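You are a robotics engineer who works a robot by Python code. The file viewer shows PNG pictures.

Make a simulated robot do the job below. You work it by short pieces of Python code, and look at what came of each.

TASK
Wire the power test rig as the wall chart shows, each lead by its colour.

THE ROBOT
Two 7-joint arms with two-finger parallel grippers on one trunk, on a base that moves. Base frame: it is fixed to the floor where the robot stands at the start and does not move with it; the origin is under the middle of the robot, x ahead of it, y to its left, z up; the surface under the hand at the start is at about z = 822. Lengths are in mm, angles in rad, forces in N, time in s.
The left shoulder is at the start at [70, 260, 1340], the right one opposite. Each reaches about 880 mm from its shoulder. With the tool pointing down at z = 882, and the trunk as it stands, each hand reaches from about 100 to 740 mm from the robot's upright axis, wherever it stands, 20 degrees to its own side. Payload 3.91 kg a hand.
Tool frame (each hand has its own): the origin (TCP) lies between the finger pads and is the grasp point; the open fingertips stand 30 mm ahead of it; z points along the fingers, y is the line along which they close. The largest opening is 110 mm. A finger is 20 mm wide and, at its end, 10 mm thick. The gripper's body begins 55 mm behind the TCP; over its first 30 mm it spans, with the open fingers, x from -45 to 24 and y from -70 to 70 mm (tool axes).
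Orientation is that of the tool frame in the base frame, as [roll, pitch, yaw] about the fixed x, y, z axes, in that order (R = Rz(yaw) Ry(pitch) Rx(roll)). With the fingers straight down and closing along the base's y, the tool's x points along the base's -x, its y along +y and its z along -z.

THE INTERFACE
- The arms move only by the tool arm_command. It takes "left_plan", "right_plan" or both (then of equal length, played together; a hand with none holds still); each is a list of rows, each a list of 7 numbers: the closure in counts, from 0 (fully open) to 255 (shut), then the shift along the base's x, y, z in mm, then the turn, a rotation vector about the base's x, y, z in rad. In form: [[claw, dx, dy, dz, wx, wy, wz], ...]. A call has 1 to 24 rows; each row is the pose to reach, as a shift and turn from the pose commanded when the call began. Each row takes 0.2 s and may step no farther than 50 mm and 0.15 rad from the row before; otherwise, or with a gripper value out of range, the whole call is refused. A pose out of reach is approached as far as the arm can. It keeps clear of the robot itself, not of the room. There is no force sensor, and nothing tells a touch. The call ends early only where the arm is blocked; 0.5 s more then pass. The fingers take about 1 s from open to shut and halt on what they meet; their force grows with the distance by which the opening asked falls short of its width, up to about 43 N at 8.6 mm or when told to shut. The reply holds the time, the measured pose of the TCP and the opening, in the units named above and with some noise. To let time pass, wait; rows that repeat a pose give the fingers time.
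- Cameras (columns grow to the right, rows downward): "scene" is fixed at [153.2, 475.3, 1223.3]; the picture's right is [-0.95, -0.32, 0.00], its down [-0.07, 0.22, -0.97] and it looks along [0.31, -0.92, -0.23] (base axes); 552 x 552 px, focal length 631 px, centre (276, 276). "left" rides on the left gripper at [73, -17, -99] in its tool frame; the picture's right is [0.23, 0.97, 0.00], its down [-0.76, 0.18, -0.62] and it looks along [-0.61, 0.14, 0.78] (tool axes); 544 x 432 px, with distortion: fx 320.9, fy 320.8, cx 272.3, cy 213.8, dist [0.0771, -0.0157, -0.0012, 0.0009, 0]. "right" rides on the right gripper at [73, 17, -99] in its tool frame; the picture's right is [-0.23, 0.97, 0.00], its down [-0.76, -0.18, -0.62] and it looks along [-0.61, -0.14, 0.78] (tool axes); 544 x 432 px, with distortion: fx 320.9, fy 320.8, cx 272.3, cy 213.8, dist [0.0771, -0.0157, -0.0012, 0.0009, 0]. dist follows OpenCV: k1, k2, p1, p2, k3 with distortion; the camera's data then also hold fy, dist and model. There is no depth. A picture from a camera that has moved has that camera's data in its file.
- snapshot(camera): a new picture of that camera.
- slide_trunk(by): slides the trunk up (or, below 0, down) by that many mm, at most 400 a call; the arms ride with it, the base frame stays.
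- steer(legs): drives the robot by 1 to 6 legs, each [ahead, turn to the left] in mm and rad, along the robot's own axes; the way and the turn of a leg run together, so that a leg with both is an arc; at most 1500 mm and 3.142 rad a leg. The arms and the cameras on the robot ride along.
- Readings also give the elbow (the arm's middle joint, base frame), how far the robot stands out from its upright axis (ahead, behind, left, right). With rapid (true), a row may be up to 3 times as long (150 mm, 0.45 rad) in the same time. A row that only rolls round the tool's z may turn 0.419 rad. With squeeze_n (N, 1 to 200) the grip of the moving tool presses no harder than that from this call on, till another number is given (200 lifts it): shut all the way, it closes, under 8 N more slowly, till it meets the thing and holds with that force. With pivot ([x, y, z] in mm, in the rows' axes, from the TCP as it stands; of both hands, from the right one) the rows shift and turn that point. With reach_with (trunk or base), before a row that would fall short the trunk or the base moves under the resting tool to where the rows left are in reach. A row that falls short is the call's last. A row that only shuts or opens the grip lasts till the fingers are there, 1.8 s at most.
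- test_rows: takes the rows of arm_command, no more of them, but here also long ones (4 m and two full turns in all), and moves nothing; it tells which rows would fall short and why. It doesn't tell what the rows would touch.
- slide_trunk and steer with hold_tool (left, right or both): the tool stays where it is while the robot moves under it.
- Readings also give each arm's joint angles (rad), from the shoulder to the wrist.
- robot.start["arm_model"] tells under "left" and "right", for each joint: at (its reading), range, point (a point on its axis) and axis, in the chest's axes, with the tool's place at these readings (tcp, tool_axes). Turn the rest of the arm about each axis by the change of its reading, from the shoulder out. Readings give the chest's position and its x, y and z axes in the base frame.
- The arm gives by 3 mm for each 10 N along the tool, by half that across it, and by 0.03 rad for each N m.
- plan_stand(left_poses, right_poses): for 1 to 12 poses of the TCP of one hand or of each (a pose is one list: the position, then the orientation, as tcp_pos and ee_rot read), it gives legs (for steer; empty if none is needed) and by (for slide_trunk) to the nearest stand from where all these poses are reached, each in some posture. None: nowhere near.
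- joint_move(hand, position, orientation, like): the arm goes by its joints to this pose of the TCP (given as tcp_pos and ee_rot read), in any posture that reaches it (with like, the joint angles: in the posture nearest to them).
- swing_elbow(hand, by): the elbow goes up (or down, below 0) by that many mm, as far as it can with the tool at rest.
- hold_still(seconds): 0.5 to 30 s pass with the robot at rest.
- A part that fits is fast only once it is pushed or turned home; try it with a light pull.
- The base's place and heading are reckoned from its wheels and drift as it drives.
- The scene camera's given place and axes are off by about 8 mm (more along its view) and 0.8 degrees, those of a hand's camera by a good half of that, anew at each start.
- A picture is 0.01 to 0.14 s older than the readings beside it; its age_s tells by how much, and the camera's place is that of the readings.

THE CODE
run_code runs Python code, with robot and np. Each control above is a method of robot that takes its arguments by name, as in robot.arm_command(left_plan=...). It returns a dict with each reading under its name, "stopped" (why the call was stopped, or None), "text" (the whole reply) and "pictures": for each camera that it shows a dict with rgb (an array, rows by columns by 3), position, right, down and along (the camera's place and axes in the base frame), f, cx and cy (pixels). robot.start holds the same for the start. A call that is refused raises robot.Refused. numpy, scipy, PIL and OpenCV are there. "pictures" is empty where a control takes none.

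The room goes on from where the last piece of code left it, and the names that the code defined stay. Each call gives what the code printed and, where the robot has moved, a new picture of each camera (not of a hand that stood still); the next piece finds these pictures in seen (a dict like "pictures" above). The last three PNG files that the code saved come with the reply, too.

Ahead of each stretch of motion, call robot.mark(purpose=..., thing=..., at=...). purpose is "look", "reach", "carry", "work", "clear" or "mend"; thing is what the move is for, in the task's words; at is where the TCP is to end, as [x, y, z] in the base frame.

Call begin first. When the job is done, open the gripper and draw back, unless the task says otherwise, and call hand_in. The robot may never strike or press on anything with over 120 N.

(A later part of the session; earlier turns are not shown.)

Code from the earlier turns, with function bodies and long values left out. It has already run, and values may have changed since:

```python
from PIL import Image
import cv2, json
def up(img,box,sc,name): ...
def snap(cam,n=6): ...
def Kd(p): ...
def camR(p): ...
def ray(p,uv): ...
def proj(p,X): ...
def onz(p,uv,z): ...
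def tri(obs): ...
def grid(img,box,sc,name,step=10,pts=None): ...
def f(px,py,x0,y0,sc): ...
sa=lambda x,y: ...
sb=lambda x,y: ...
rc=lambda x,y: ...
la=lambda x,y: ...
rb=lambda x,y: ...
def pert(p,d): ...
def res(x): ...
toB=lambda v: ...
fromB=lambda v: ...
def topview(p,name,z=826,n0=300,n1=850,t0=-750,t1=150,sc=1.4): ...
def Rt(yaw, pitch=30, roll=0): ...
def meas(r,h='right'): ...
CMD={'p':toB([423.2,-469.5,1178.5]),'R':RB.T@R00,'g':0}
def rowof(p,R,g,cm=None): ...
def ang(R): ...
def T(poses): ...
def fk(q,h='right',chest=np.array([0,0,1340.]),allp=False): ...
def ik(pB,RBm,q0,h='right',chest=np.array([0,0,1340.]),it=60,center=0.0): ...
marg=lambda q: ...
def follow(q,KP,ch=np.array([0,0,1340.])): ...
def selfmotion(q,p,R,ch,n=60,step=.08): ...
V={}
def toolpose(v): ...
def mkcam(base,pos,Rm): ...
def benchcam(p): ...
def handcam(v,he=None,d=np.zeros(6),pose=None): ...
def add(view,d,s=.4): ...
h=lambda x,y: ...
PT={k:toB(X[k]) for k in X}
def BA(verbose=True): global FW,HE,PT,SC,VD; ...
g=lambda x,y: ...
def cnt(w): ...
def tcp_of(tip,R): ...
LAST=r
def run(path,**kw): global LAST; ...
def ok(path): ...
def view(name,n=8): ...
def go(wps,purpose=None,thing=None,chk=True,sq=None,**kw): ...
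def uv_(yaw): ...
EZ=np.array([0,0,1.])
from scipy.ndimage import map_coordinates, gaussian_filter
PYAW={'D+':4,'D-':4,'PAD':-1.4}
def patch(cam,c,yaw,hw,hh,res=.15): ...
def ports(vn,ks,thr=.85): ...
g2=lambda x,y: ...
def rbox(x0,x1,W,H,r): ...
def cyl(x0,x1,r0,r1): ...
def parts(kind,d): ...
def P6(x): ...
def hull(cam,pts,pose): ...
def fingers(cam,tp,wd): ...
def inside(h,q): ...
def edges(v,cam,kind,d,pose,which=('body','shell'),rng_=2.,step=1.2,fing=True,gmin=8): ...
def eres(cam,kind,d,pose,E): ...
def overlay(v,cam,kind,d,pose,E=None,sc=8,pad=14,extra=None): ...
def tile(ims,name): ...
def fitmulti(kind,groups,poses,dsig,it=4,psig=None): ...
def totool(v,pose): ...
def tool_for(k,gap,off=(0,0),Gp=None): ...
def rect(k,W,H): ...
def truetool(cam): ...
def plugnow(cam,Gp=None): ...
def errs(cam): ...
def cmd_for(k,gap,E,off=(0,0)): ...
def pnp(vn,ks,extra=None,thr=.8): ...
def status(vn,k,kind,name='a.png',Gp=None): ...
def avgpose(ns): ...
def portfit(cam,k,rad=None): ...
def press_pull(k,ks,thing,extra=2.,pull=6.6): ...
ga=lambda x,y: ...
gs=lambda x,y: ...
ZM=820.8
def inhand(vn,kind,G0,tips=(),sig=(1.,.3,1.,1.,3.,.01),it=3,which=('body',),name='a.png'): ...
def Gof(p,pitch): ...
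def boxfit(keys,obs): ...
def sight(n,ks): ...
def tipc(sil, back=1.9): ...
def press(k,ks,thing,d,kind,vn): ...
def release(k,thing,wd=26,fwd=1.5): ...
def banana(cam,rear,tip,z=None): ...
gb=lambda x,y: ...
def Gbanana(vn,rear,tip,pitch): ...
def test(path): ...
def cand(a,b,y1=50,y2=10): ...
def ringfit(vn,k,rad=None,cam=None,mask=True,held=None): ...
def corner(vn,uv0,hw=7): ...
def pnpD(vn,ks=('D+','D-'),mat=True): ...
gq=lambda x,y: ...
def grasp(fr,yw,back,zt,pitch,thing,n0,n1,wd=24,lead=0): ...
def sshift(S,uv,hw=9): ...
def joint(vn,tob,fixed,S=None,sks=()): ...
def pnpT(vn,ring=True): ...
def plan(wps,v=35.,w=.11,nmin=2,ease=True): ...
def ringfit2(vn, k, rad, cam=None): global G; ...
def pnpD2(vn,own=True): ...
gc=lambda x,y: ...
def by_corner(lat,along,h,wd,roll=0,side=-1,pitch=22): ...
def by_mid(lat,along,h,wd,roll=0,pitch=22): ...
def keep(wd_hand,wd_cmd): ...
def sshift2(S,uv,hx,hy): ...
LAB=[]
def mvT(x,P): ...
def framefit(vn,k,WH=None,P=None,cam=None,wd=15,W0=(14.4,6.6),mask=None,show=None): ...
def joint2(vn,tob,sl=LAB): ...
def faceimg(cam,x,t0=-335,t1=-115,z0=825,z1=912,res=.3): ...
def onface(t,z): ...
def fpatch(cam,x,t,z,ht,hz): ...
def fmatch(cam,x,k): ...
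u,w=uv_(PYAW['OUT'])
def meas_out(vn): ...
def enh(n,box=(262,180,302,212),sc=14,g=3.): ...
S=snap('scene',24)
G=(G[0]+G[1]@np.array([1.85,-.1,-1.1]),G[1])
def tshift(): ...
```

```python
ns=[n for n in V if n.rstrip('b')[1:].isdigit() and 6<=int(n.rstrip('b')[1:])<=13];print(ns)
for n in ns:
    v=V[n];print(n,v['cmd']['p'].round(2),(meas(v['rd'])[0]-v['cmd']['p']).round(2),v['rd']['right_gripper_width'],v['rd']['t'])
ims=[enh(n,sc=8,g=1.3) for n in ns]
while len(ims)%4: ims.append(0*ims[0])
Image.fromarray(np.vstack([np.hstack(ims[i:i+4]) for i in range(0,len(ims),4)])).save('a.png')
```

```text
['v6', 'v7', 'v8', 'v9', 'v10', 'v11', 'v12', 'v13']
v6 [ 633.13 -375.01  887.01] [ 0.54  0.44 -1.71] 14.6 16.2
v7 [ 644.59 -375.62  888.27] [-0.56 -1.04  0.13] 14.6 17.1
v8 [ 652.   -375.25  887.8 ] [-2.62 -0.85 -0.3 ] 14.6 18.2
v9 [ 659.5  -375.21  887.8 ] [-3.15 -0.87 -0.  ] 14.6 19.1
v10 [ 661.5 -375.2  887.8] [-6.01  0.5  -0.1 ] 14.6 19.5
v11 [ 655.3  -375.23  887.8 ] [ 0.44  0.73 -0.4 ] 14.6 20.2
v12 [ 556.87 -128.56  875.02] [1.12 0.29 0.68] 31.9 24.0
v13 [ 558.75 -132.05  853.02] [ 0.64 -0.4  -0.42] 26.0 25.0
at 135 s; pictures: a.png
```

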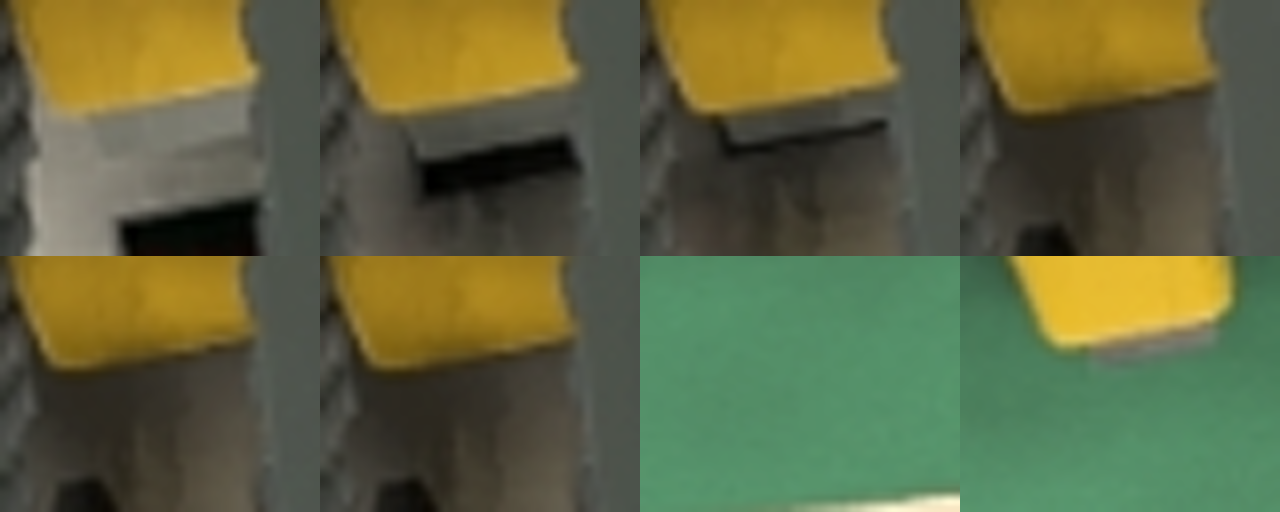

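```python
for n in V:
    if n.rstrip('b')[1:].isdigit() and 15<=int(n.rstrip('b')[1:])<=48:
        v=V[n];print(n,v['cmd']['p'].round(1),(toolpose(v)[0]).round(1),(toolpose(v)[0]-v['cmd']['p']).round(1),v['rd']['right_gripper_width'],v['rd']['t'])
for n in['v8','v9','v10','v11','v67','v68','v69','v70']:print(n,toolpose(V[n])[0].round(2), truetool(VD[n])[0].round(2) if n in VD else '')
print(PT['5V'],PT['9V'],PT['9Vb'])
```

```text
v15 [ 657.6 -302.   887.1] [ 659.5 -301.6  887.6] [1.9 0.5 0.5] 11.2 29.3
v16 [ 667.4 -302.4  886.1] [ 668.6 -302.5  885.1] [ 1.2 -0.1 -1. ] 11.2 30.8
v17 [ 668.3 -302.4  888. ] [ 669.4 -302.2  888. ] [1.1 0.2 0. ] 11.2 31.7
v18 [ 674.3 -302.4  888. ] [ 671.4 -302.4  887.1] [-2.9 -0.  -0.9] 11.2 32.7
v19 [ 675.3 -301.7  888. ] [ 673.2 -301.9  887.2] [-2.2 -0.3 -0.7] 11.2 34.0
v20 [ 682.5 -301.7  888. ] [ 678.6 -302.5  886.7] [-3.9 -0.8 -1.2] 11.2 34.9
v21 [ 568.9 -255.1  900.2] [ 569.6 -254.9  898.8] [ 0.7  0.3 -1.4] 28.2 39.2
v22 [ 568.9 -251.6  857.9] [ 570.3 -250.9  856.9] [ 1.3  0.8 -1. ] 23.2 40.6
v23 [ 568.9 -251.6  857.9] [ 570.3 -250.9  857. ] [ 1.3  0.7 -0.8] 10.6 41.4
v24 [ 592.9 -239.6  882.9] [ 593.3 -240.   882.2] [ 0.4 -0.4 -0.7] 10.5 43.0
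v25 [ 656.6 -194.1  886.6] [ 658.  -194.7  886.7] [ 1.4 -0.6  0.1] 10.5 44.7
v26 [ 662.6 -193.6  887.3] [ 663.3 -193.8  886.1] [ 0.8 -0.2 -1.2] 10.5 45.5
v27 [ 671.6 -193.7  887.3] [ 673.7 -194.5  885.8] [ 2.1 -0.8 -1.5] 10.5 46.6
v28 [ 684.6 -193.6  887.6] [ 681.7 -193.   885.6] [-2.8  0.5 -2. ] 10.5 48.1
v29 [ 687.6 -193.5  887.6] [ 683.4 -193.   886.3] [-4.2  0.5 -1.3] 10.5 48.7
v30 [ 534.8 -182.5  873. ] [ 536.  -182.7  872.1] [ 1.3 -0.2 -0.9] 26.3 55.1
v31 [ 533.6 -181.8  852.7] [ 534.8 -181.4  852.9] [1.2 0.4 0.2] 24.8 56.3
v32 [ 533.6 -181.8  852.7] [ 534.8 -181.2  852.4] [ 1.1  0.6 -0.4] 10.7 57.1
v33 [641.4 -34.6 884.6] [641.6 -33.8 883.8] [ 0.2  0.9 -0.8] 10.7 62.0
v34 [649.6 -34.2 885.8] [649.3 -33.1 884.9] [-0.3  1.  -0.8] 10.7 63.3
v35 [659.  -33.2 885.9] [658.9 -32.3 885.1] [-0.1  0.9 -0.8] 10.7 64.6
v36 [674.  -31.9 885.9] [667.1 -32.7 886. ] [-6.9 -0.7  0.1] 10.7 66.0
v37 [676.5 -31.7 885.9] [667.6 -32.6 885.6] [-8.8 -0.8 -0.3] 10.7 66.5
v38 [666.3 -32.6 885.9] [667.1 -32.  885.3] [ 0.9  0.6 -0.6] 10.7 67.3
v39 [ 600.  -404.3  883. ] [ 601.7 -404.8  882.6] [ 1.7 -0.5 -0.4] 25.4 73.6
v40 [ 600.8 -394.   853.8] [ 602.3 -394.2  852.7] [ 1.5 -0.2 -1.1] 25.4 74.9
v41 [ 600.8 -394.   853.8] [ 602.8 -394.4  852.7] [ 2.  -0.3 -1.1] 10.2 75.7
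v42 [ 654.5 -149.1  884.6] [ 654.5 -149.1  883.6] [-0.  0. -1.] 10.2 79.6
v43 [ 663.3 -148.4  885.3] [ 664.2 -148.8  885. ] [ 0.9 -0.4 -0.3] 10.2 80.7
v44 [ 672.3 -147.9  885.3] [ 671.1 -148.8  885.4] [-1.2 -0.9  0.1] 10.2 82.0
v45 [ 689.2 -147.9  885.3] [ 684.4 -147.7  884.6] [-4.9  0.1 -0.7] 10.2 83.6
v46 [ 561.3 -395.   879.3] [ 561.8 -394.   879.1] [ 0.5  1.  -0.2] 25.6 90.9
v47 [ 555.5 -392.3  853.2] [ 556.  -391.8  854.3] [0.5 0.5 1.1] 25.6 91.9
v48 [ 555.5 -392.3  853.2] [ 556.3 -391.8  853.8] [0.9 0.5 0.6] 10.4 92.7
v48b [ 555.5 -392.3  853.2] [ 556.3 -391.8  853.8] [0.9 0.5 0.6] 10.4 92.7
v8 [ 650.1  -375.39  887.02] [ 650.22 -375.13  887.5 ]
v9 [ 656.41 -376.17  887.46] [ 655.92 -375.4   887.6 ]
v10 [ 655.62 -374.97  887.98] [ 656.07 -375.36  887.76]
v11 [ 656.13 -374.78  887.36] [ 656.44 -375.47  887.46]
v67 [ 673.68 -250.46  887.27] [ 672.75 -251.04  887.67]
v68 [ 675.82 -251.1   886.93] [ 675.01 -251.46  887.79]
v69 [ 680.08 -251.78  887.72] [ 679.53 -251.61  888.11]
v70 [ 680.78 -251.38  887.82] [ 680.07 -251.67  888.25]
[ 681.05 -375.    859.17] [ 681.45 -423.31  859.14] [ 683.04 -423.5   858.17]
at 135 s; pictures: none, as the robot has not moved
```

```python
def prof(n):
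    im=V[n]['rgb'].astype(np.float32);s=np.arange(-8,16,.1);c0=np.array([282.,190.]);d=np.array([.21,.978]);t=np.array([.978,-.21])
    P=[np.stack([map_coordinates(im[...,j],[(c0+a*t)[1]+s*d[1],(c0+a*t)[0]+s*d[0]],order=3) for j in range(3)],1) for a in np.arange(-4,5.1,1)]
    return s,np.mean(P,0)
W_=np.full((900,1200,3),255,np.uint8)
for i,n in enumerate(['v7','v8','v10','v67','v68b','v70']):
    s,p=prof(n);ch=np.abs(p[:,0]-p[:,2]) if n in('v7','v8','v10') else p[:,2]-p[:,1]
    g=np.gradient(ch);e=s[np.argmin(g)];lum=p.sum(1);m=(s>e+1.5)&(s<e+10);k=s[m][np.argmin(lum[m])]
    g2=np.gradient(lum);m2=(s>e+1.8)&(s<k+.1);e2=s[m2][np.argmin(g2[m2])] if m2.any() else np.nan
    print(n,'body edge',round(e,2),'shell end',round(e2-e,2),'dark line',round(k-e,2))
```

```text
v7 body edge 1.8 shell end 6.3 dark line 7.7
v8 body edge 1.7 shell end 4.5 dark line 5.4
v10 body edge 1.6 shell end nan dark line 1.6
v67 body edge -0.4 shell end 6.1 dark line 9.4
v68b body edge -0.4 shell end 3.8 dark line 7.4
v70 body edge -0.4 shell end 1.9 dark line 2.1
at 135 s; pictures: none, as the robot has not moved
```

```python
go([(CMD['p']+u*1.5,CMD['R'],0)],'work','purple lead, USB-A plug into tester OUT',v=2,nmin=1)
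meas_out('v71');tshift()
go([(CMD['p']-u*9.6,CMD['R'],0)],'work','purple lead, USB-A plug: light pull',v=4,nmin=3)
meas_out('v72');tshift()
Image.fromarray(np.hstack([enh('v71'),enh('v72')])).save('b.png')
```

```text
t 135.0 tcp [ 681.07 -252.1   888.1 ] err [-7.71 -0.31  0.69] ang [-0.66 23.41  2.77] w 14.7 q [ 0.61  0.89 -0.98  1.3  -0.73 -0.58  1.88]
T+ 47 [-0.64  0.05]
T- 46 [-0.21  0.07]
pnp 6 [-1.16  0.08  0.6  -0.03 -0.02 -0.16] 3.8
tool err [-8.5   0.14  0.96] tip-port [ 7.12 -0.05  0.2 ] gap 0.62 plug ypr [-0.17 -0.44 -0.07]
tester slid mm 0.19 0.88
tester slid mm 0.14 0.91
tester slid mm 0.17 0.95
t 136.1 tcp [ 680.59 -251.97  887.7 ] err [ 1.4  -0.39  0.29] ang [-0.88 24.32  2.8 ] w 14.7 q [ 0.59  0.9  -0.98  1.33 -0.7  -0.6   1.88]
T+ 47 [-0.77  0.31]
T- 46 [-0.34  0.32]
pnp 6 [-1.1   0.2   0.32 -0.02 -0.   -0.14] 3.3
tool err [0.6  0.04 0.48] tip-port [ 7.08 -0.06  0.27] gap 0.67 plug ypr [-0.44  0.44  0.04]
tester slid mm 0.18 0.88
tester slid mm 0.15 0.91
tester slid mm 0.17 0.95
at 136 s; pictures: scene, a.png, b.png
```

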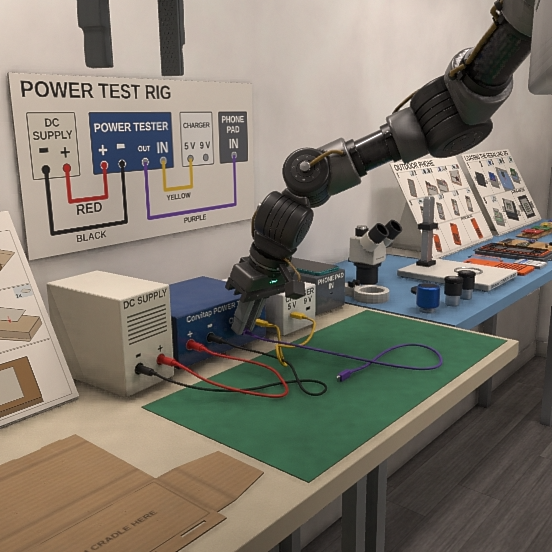

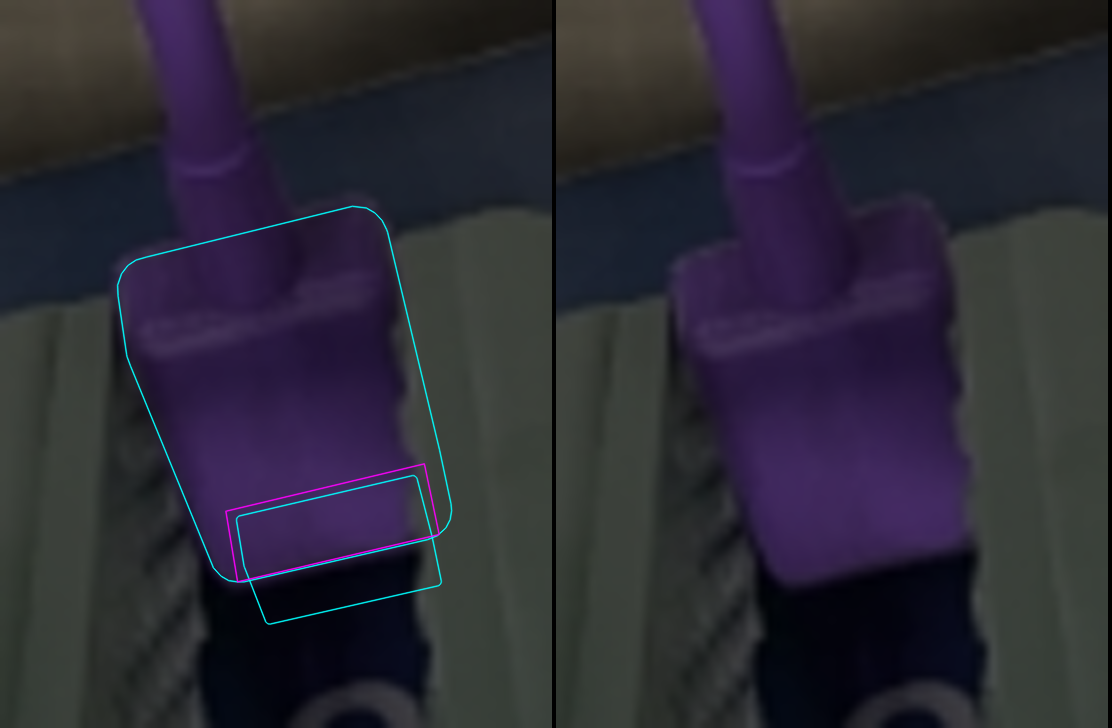

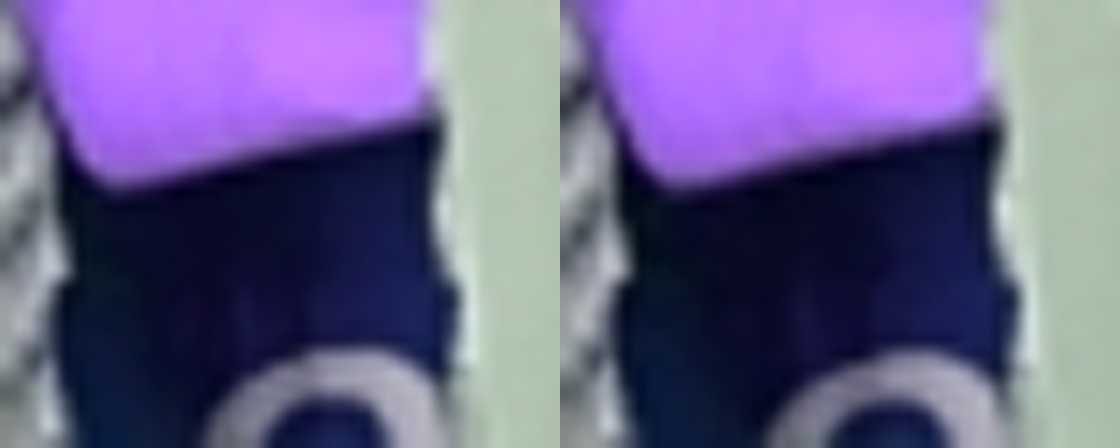

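```python
S=snap('scene',32);S['tp_']=None
Sc=dict(SC);Sc['rgb']=S['rgb']
def topB(cam,name,z=824,n0=380,n1=740,t0=-620,t1=-120,sc=2.):
    tt,nn=np.meshgrid(np.arange(t1,t0,-1/sc),np.arange(n1,n0,-1/sc));W=np.stack([nn,tt,np.full_like(nn,z)],-1).reshape(-1,3)
    uv=proj(cam,W).reshape(nn.shape+(2,)).astype(np.float32);uv[(((W-cam['position'])@camR(cam))[:,2]<20).reshape(nn.shape)]=-5
    im=cv2.remap(cam['rgb'],uv[...,0],uv[...,1],cv2.INTER_CUBIC).copy()
    for t in range(int(t0//50+1)*50,int(t1),50): cv2.putText(im,str(t),(int((t1-t)*sc)-12,14),0,.4,(255,255,0),1);cv2.line(im,(int((t1-t)*sc),16),(int((t1-t)*sc),24),(255,255,0))
    for n in range(int(n0//50+1)*50,int(n1),50): cv2.putText(im,str(n),(10,int((n1-n)*sc)+4),0,.4,(255,255,0),1);cv2.line(im,(0,int((n1-n)*sc)),(8,int((n1-n)*sc)),(255,255,0))
    Image.fromarray(im).save(name)
topB(Sc,'a.png')
grid(S['rgb'],(230,300,480,410),5,'b.png')
grid(S['rgb'],(325,358,375,392),20,'c.png',step=5)
```

```text
at 136 s; pictures: a.png, b.png, c.png
```

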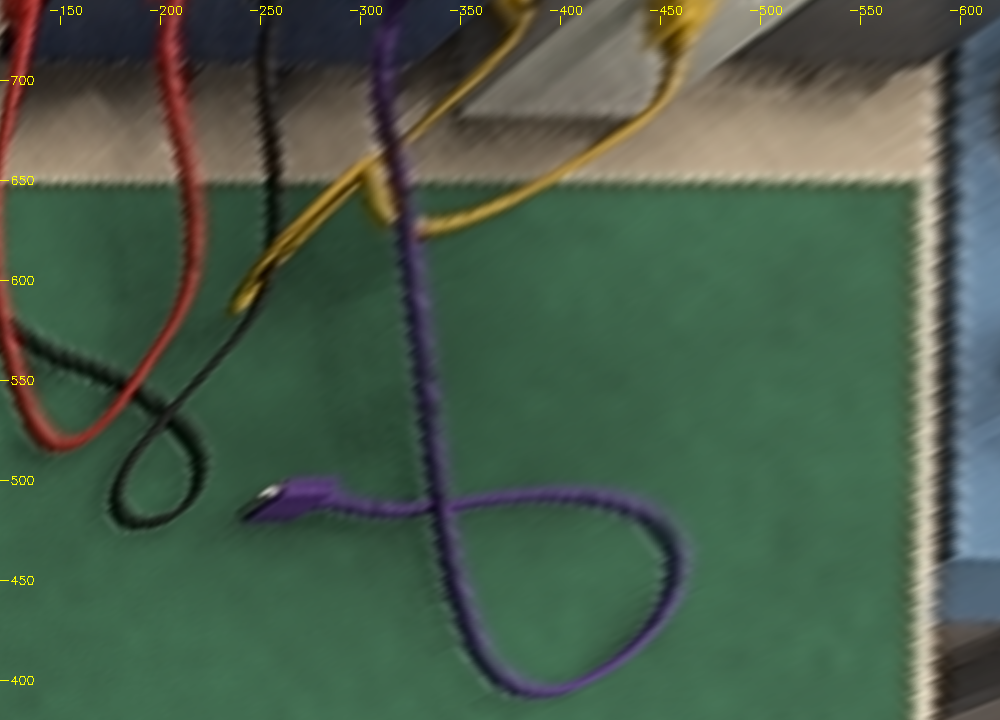

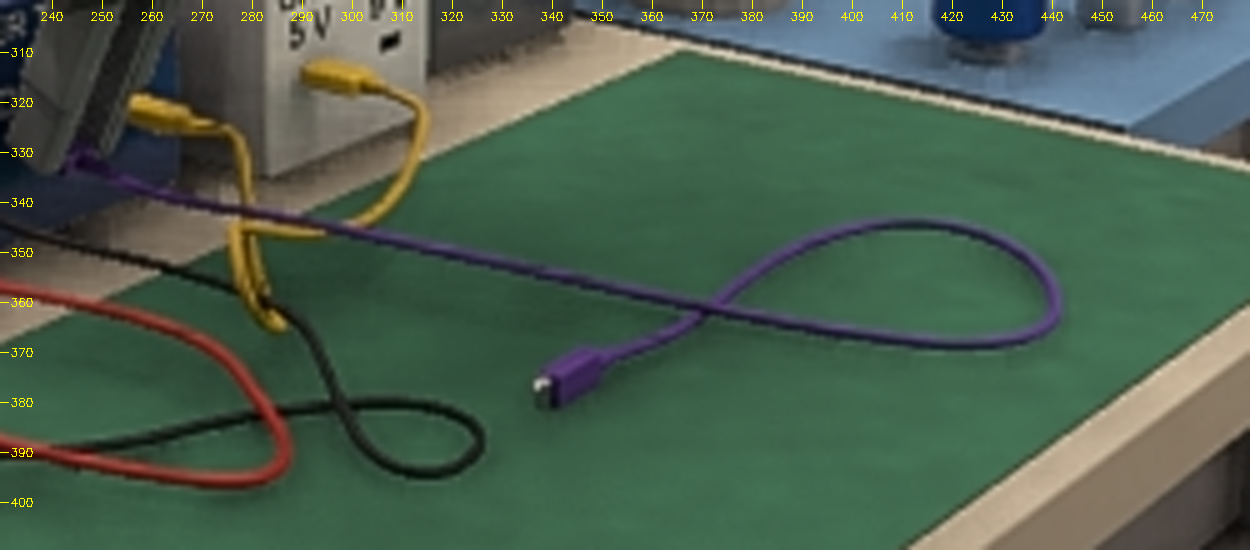

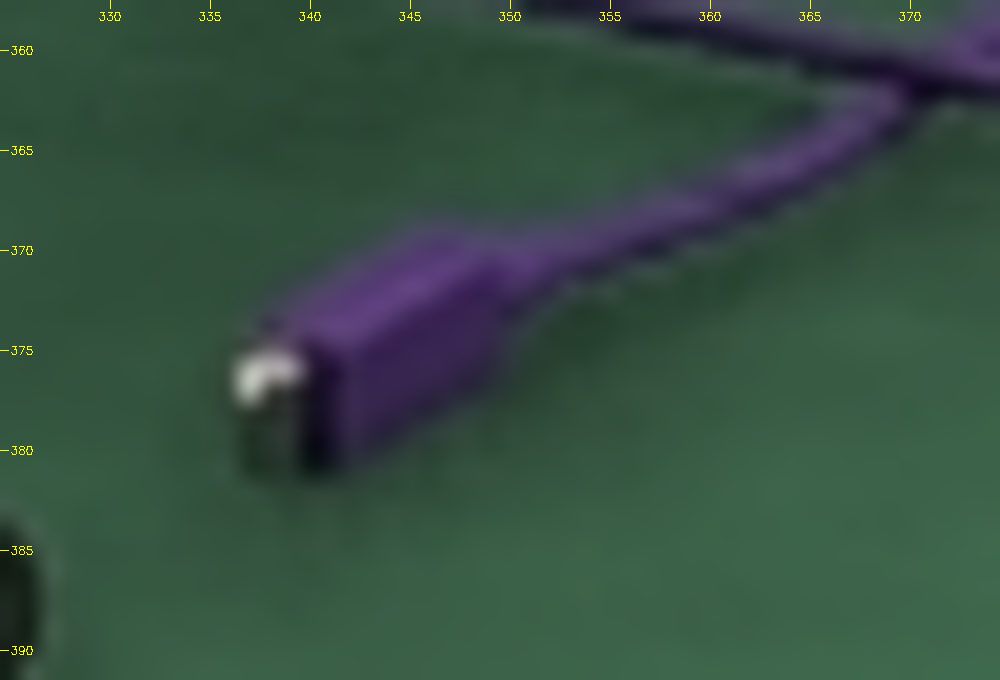

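```python
S72=S
u,w=uv_(PYAW['OUT']);p0=CMD['p'].copy();R0_=CMD['R']
wps=[(p0+[-12,0,32],R0_,26),(np.array([600,-300,930.]),Rt(25,22,1),24),(np.array([520,-375,920.]),Rt(70,22),22),(np.array([490,-392,900.]),Rt(86,22),22)]
g0=CMD['g'];CMD['g']=cnt(26);path=plan(wps);print(test(path));CMD['g']=g0
release(k='OUT',thing='purple lead, USB-A plug',wd=26,fwd=.8)
go(wps,'reach','purple lead, free strand behind the USB-C plug')
v=view('v73',12);S=snap('scene',24);Sc=dict(SC);Sc['rgb']=S['rgb']
Image.fromarray(cv2.resize(v['rgb'][:300],None,fx=2.2,fy=2.2,interpolation=cv2.INTER_CUBIC)).save('a.png')
topB(handcam(v),'b.png',z=823)
grid(S['rgb'],(230,300,480,410),5,'c.png')
```

```text
(16, 'every row is in reach')
t 137.1 tcp [ 680.21 -252.65  885.4 ] err [ 0.23 -1.05 -2.01] ang [-0.99 24.32  2.8 ] w 25.6 q [ 0.59  0.9  -0.98  1.33 -0.7  -0.6   1.88]
t 140.7 tcp [ 490.33 -390.68  900.9 ] err [0.33 1.32 0.9 ] ang [85.92 22.06 -0.02] w 22.0 q [ 0.33  1.37 -1.17  1.53 -0.56  0.17  0.48]
at 141 s; pictures: scene, right, a.png, b.png, c.png
```

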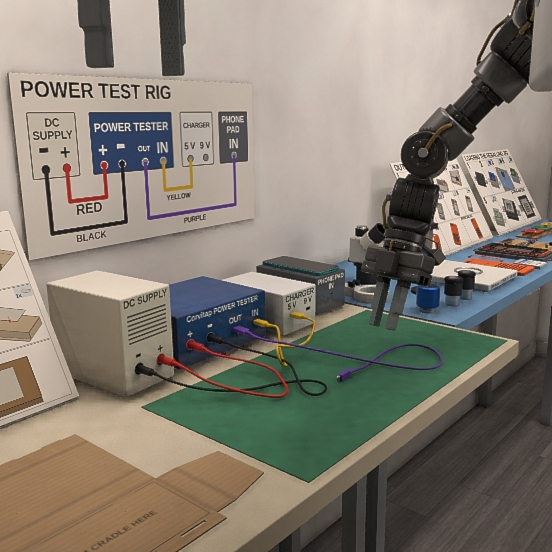

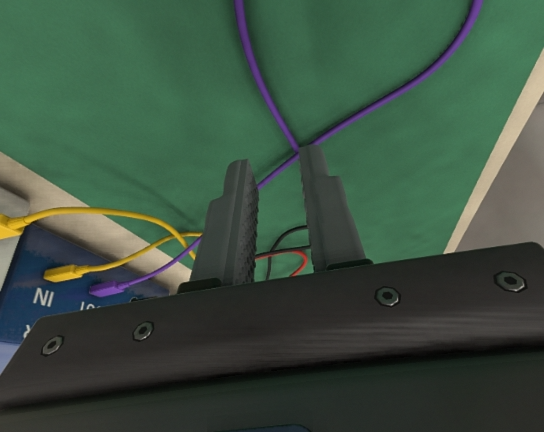

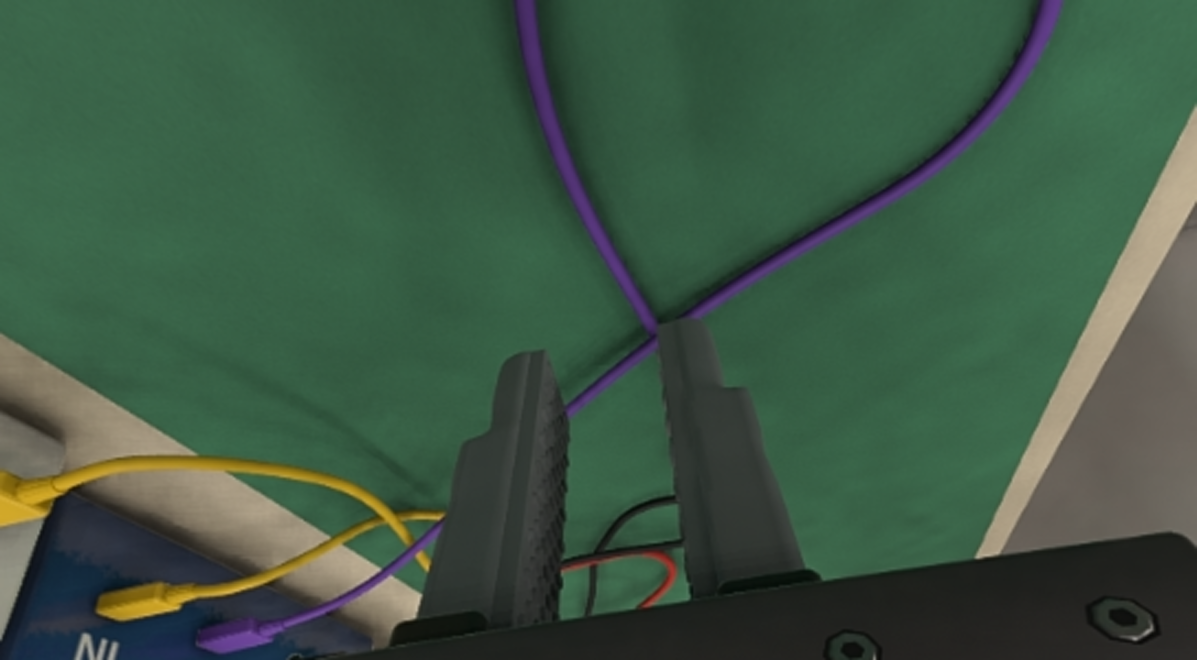

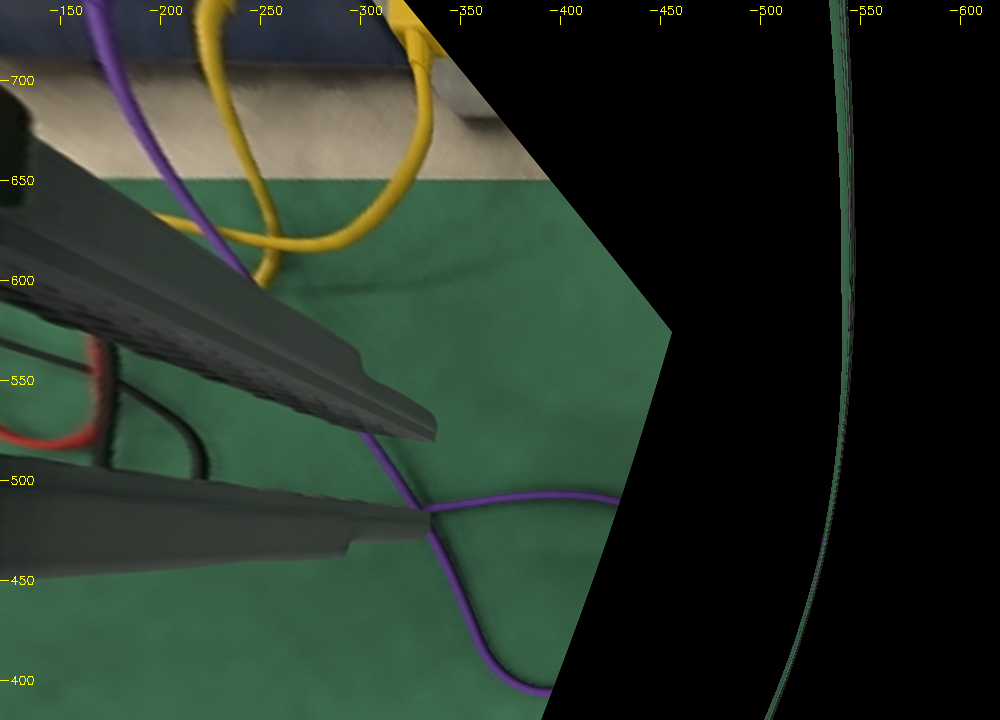

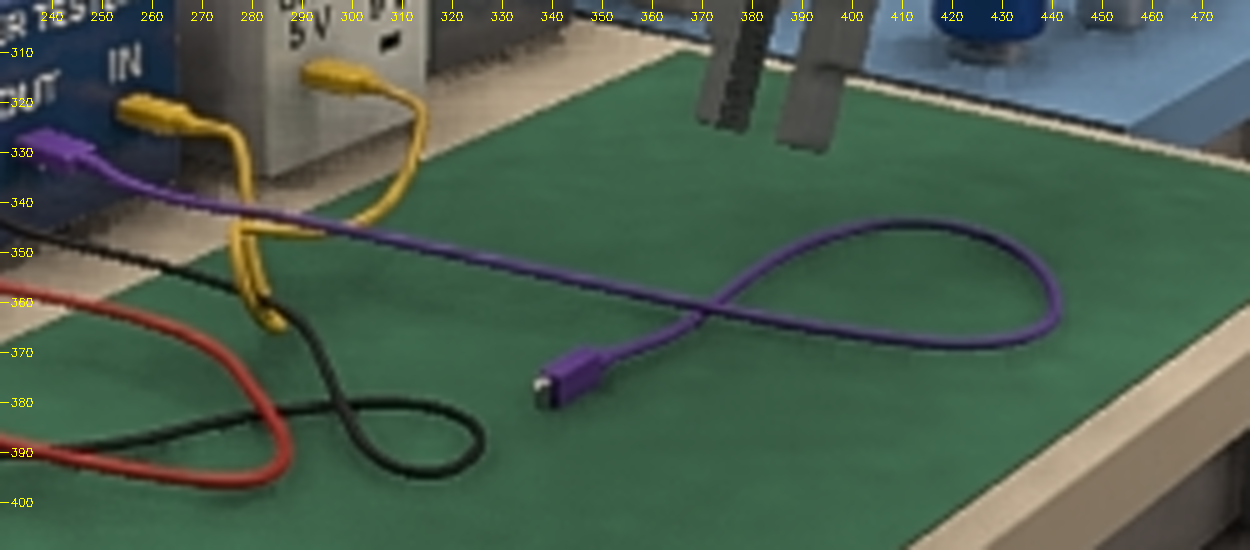

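```python
v=view('v73',32);S=snap('scene',48);Sc=dict(SC);Sc['rgb']=S['rgb'];cam=handcam(v)
tile([cv2.resize(np.clip(v['rgb'][125:175,275:325].astype(np.float32)*1.8,0,255).astype(np.uint8),None,fx=12,fy=12,interpolation=cv2.INTER_CUBIC),cv2.resize(np.clip(S['rgb'][348:374,358:384].astype(np.float32)*1.8,0,255).astype(np.uint8),None,fx=23,fy=23,interpolation=cv2.INTER_CUBIC)],'a.png')
def pur(im): a=im.astype(np.float32);return gaussian_filter(a[...,2]+.5*a[...,0]-1.5*a[...,1],.6)
Ph,Ps=pur(v['rgb']),pur(S['rgb'])
def centre(Pm,p,d,r=6):
    s=np.arange(-r,r+.01,.1);pr=map_coordinates(Pm,[p[1]+s*d[1],p[0]+s*d[0]],order=1);pr=np.clip(pr-(pr.max()+np.median(np.r_[pr[:5],pr[-5:]]))/2,0,None);return np.array(p)+np.array(d)*(pr@s/pr.sum())
def trace(uv,zs=np.arange(815,850,.25)):
    sc_=[map_coordinates(Ps,proj(SC,onz(cam,uv,z))[::-1,None],order=1)[0] for z in zs];z=zs[np.argmax(sc_)];return onz(cam,uv,z)
print('A branch')
for p in[(262,186),(272,178),(282,168),(325,137),(345,124),(370,108),(400,92),(430,70)]:
    c=centre(Ph,p,(.55,.83));print(c.round(1),trace(c).round(1))
print('C branch')
for p in[(292,140),(283,125),(270,102),(257,75),(246,45),(240,15)]:
    c=centre(Ph,p,(1,0),8);print(c.round(1),trace(c,np.arange(815,832,.25)).round(1),onz(cam,c,823).round(1))
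```

```text
A branch
[260.9 184.3] [ 516.4 -318.   832.8]
[270.8 176.2] [ 512.5 -301.   815. ]
[281.6 167.5] [ 501.8 -308.3  815. ]
[324.5 136.3] [ 466.5 -361.8  843.5]
[344.6 123.4] [ 453.3 -346.2  824. ]
[370.2 108.2] [ 438.3 -352.6  824. ]
[399.6  91.3] [ 422.6 -358.3  823.5]
[430.2  70.3] [ 408.4 -366.6  823.8]
C branch
[291.2 140. ] [ 486.9 -344.9  824.5] [ 487.1 -343.3  823. ]
[282.3 125. ] [ 489.8 -354.1  819.2] [ 489.3 -357.8  823. ]
[269.2 102. ] [ 491.6 -377.7  824. ] [ 491.7 -376.9  823. ]
[256.6  75. ] [ 492.8 -395.6  823.8] [ 492.9 -395.   823. ]
[246.6  45. ] [ 492.1 -412.   824.5] [ 492.4 -411.   823. ]
[240.1  15. ] [ 490.4 -424.   823.2] [ 490.5 -423.9  823. ]
at 141 s; pictures: a.png
```

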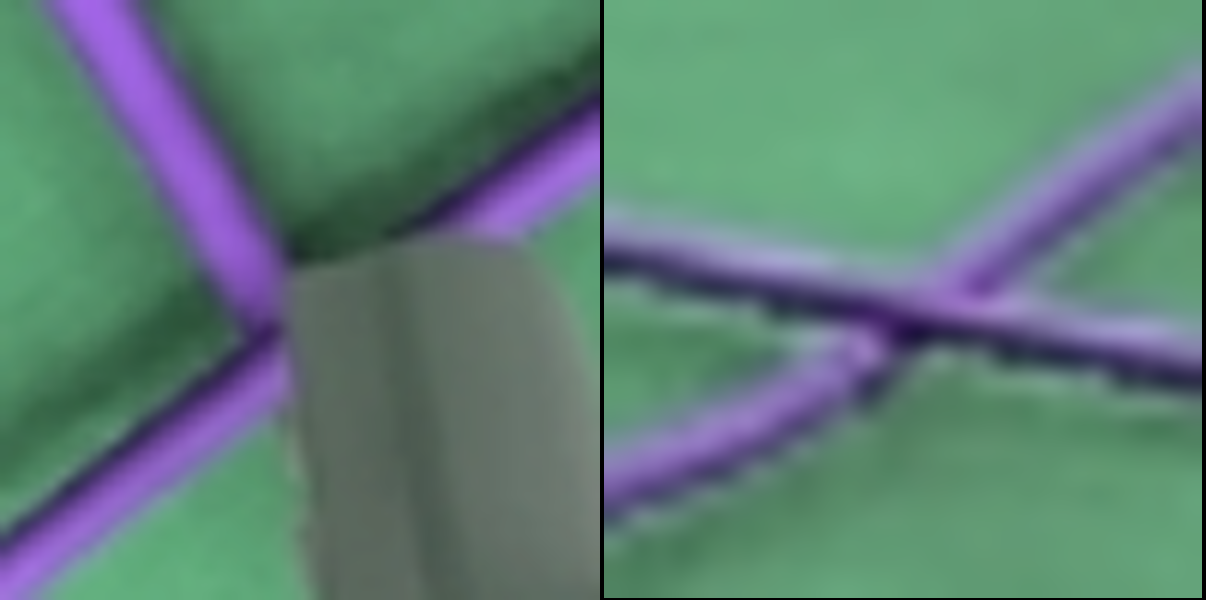

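```python
Rg=Rt(93,12);tipc=np.array([492.2,-381,ZM+2.9])
wps=[(tcp_of(tipc+[0,0,16],Rg),Rg,18),(tcp_of(tipc,Rg),Rg,16)]
def at(n,t,h,yaw,pitch=12,wd=0,roll=0): R=Rt(yaw,pitch,roll);return (tcp_of([n,t,ZM+h],R),R,wd)
wps2=[at(492,-428,17,92),at(488,-484,25,76),at(483,-518,22,42),at(481,-529,5,16)]
print(test(plan(wps+wps2)))
G=Gof([-11.8,0.2,35.4],22);print(test(plan(wps+wps2+[at(600,-500,10,15,22),tool_for('PAD',20)+(0,),tool_for('PAD',-5)+(0,)])))
go(wps,'reach','purple lead, free strand behind the USB-C plug',v=20)
v=view('v74',6)
Image.fromarray(cv2.resize(v['rgb'][60:260,180:380],None,fx=5,fy=5,interpolation=cv2.INTER_CUBIC)).save('a.png')
```

```text
(18, 'every row is in reach')
(24, 'every row is in reach')
t 141.8 tcp [ 491.66 -388.02  854.  ] err [-0.87 -0.79  0.96] ang [93.04 12.15  0.03] w 15.9 q [ 0.4   1.23 -1.2   1.44 -0.7  -0.02  0.35]
at 142 s; pictures: scene, right, a.png
```

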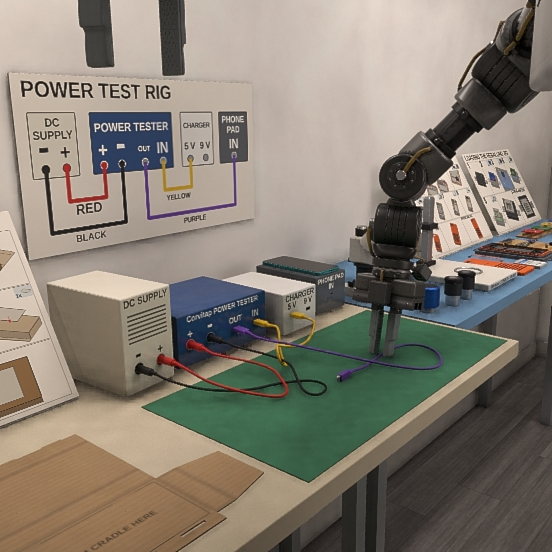

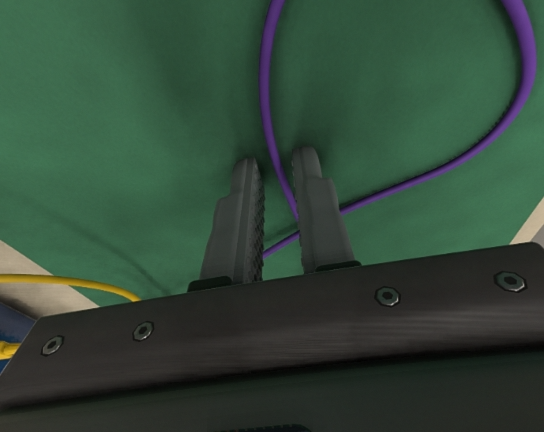

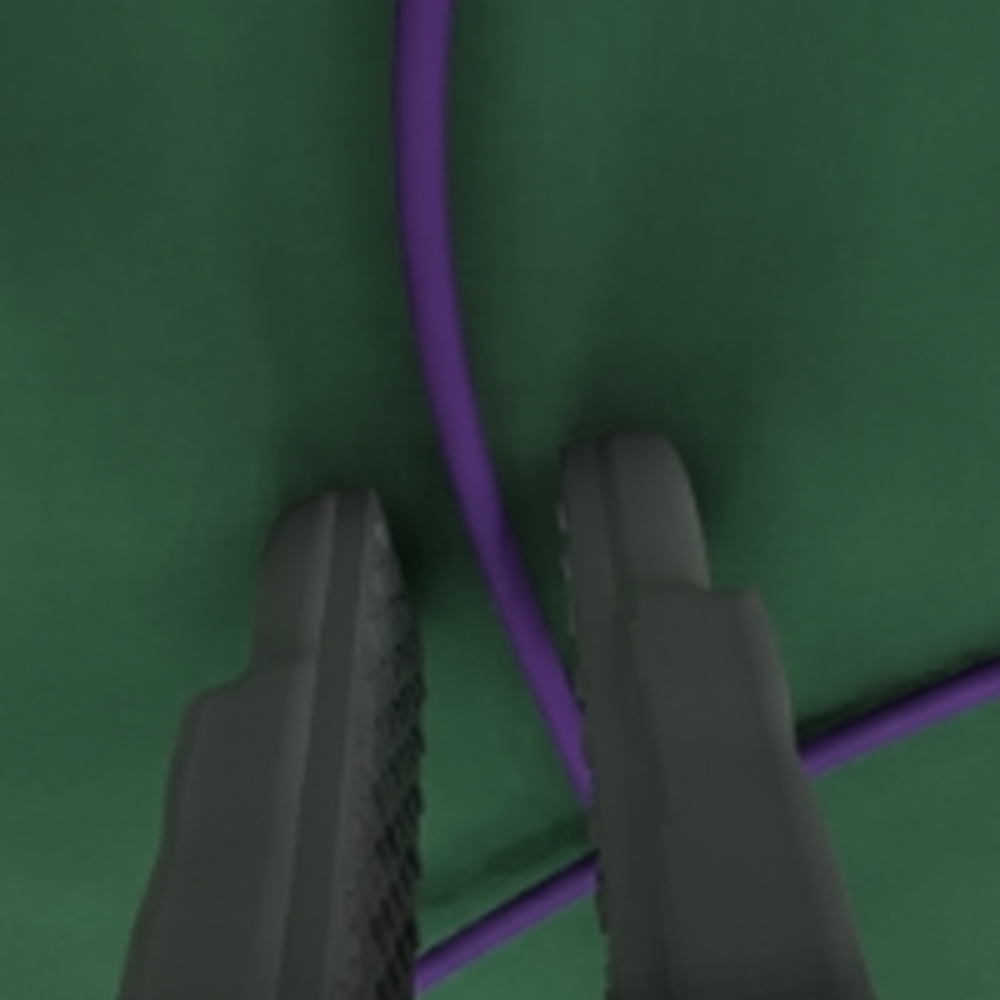

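```python
run([(CMD['p']-EZ*.3,CMD['R'],255)])
wd=LAST['right_gripper_width']
if 1.0<wd<6:
    go(wps2[:3],'carry','purple lead, USB-C end out from under its own span',v=25)
v=view('v75',6);S=snap('scene',16);Sc=dict(SC);Sc['rgb']=S['rgb'];topB(Sc,'b.png')
grid(S['rgb'],(230,280,480,410),5,'c.png')
```

```text
t 142.6 tcp [ 492.65 -387.53  853.3 ] err [ 0.12 -0.3   0.56] ang [93.05 11.97 -0.2 ] w 2.2 q [ 0.4   1.23 -1.2   1.44 -0.7  -0.03  0.35]
t 145.3 tcp [ 478.24 -522.1   872.1 ] err [-0.12  0.08 -0.04] ang [42.11 11.97  0.03] w 2.1 q [ 0.07  1.41 -1.1   1.37 -0.35  0.1   1.12]
at 145 s; pictures: scene, right, b.png, c.png
```

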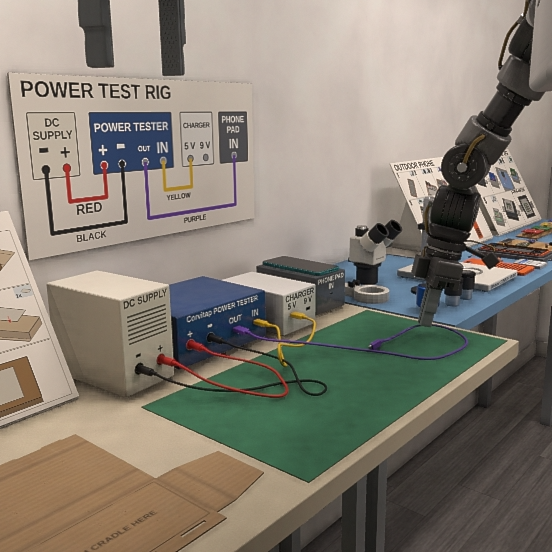

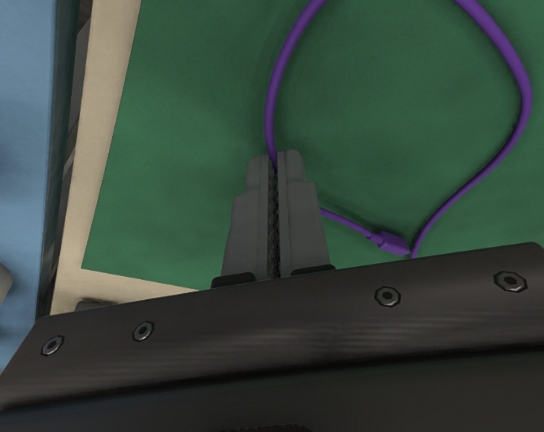

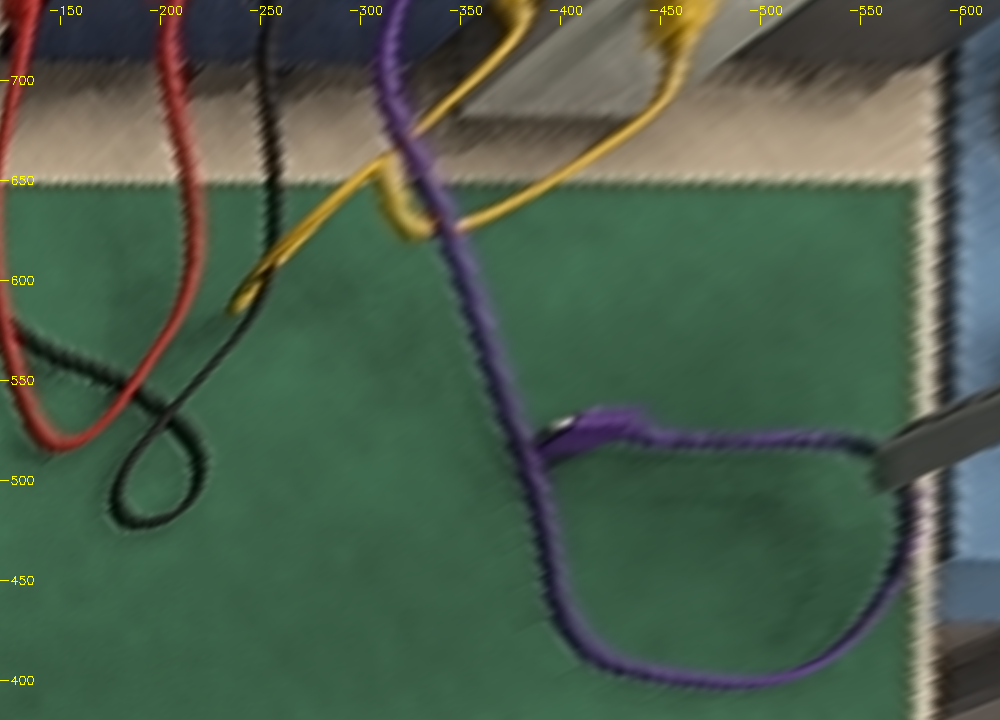

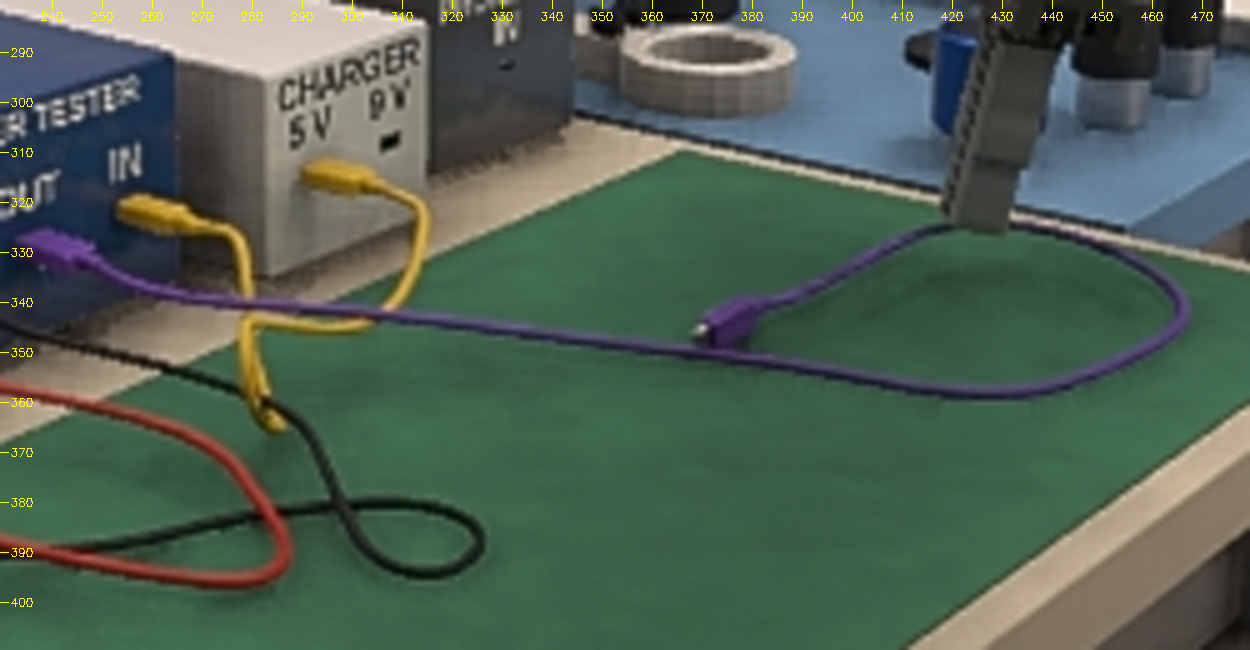

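```python
v=view('v75',24);cam=handcam(v)
print(onz(cam,(408,248),826),onz(cam,(381,238),827))
grid(np.clip(v['rgb'].astype(np.float32)*1.6,0,255).astype(np.uint8),(355,215,425,265),14,'a.png',step=5)
S=snap('scene',48);grid(np.clip(S['rgb'].astype(np.float32)*1.4,0,255).astype(np.uint8),(360,330,395,356),24,'b.png',step=5)
```

```text
[ 519.1  -385.09  826.  ] [ 517.34 -413.54  827.  ]
at 145 s; pictures: a.png, b.png
```

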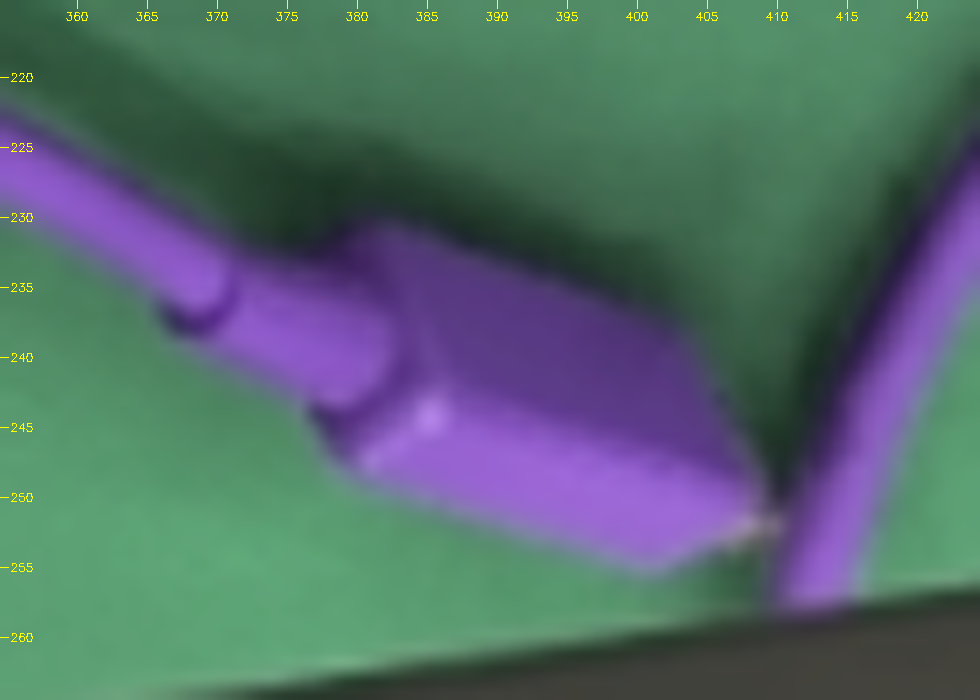

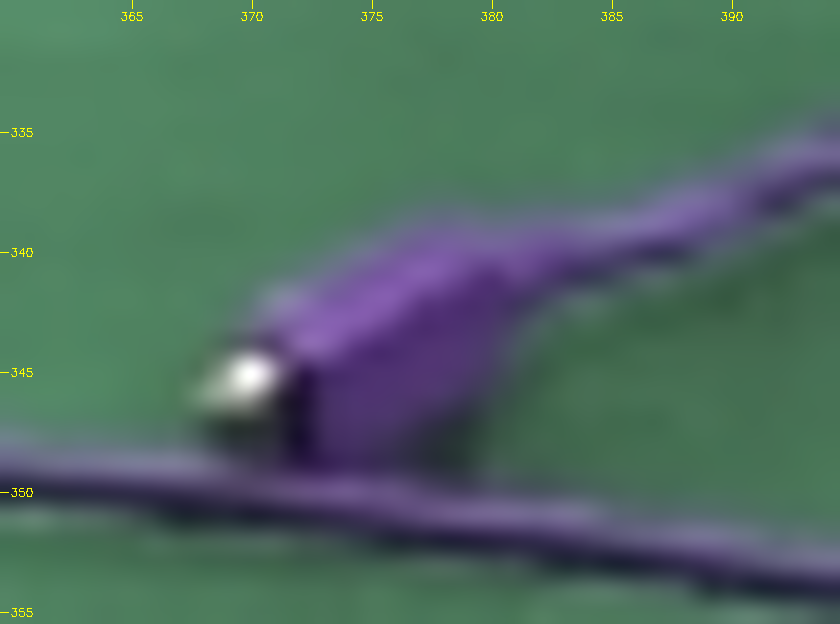

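```python
go([at(503,-538,20,24),at(522,-546,3.6,14)],'carry','purple lead, USB-C end toward the phone pad',v=22)
v=view('v76',12);S=snap('scene',24);Sc=dict(SC);Sc['rgb']=S['rgb'];topB(Sc,'b.png')
grid(S['rgb'],(300,290,460,370),8,'c.png')
```

```text
t 146.8 tcp [ 517.18 -548.74  853.1 ] err [ 1.23 -1.23 -0.64] ang [14.13 12.15 -0.26] w 2.1 q [ 0.16  1.32 -1.1   1.19 -0.4   0.07  1.52]
at 147 s; pictures: scene, right, b.png, c.png
```

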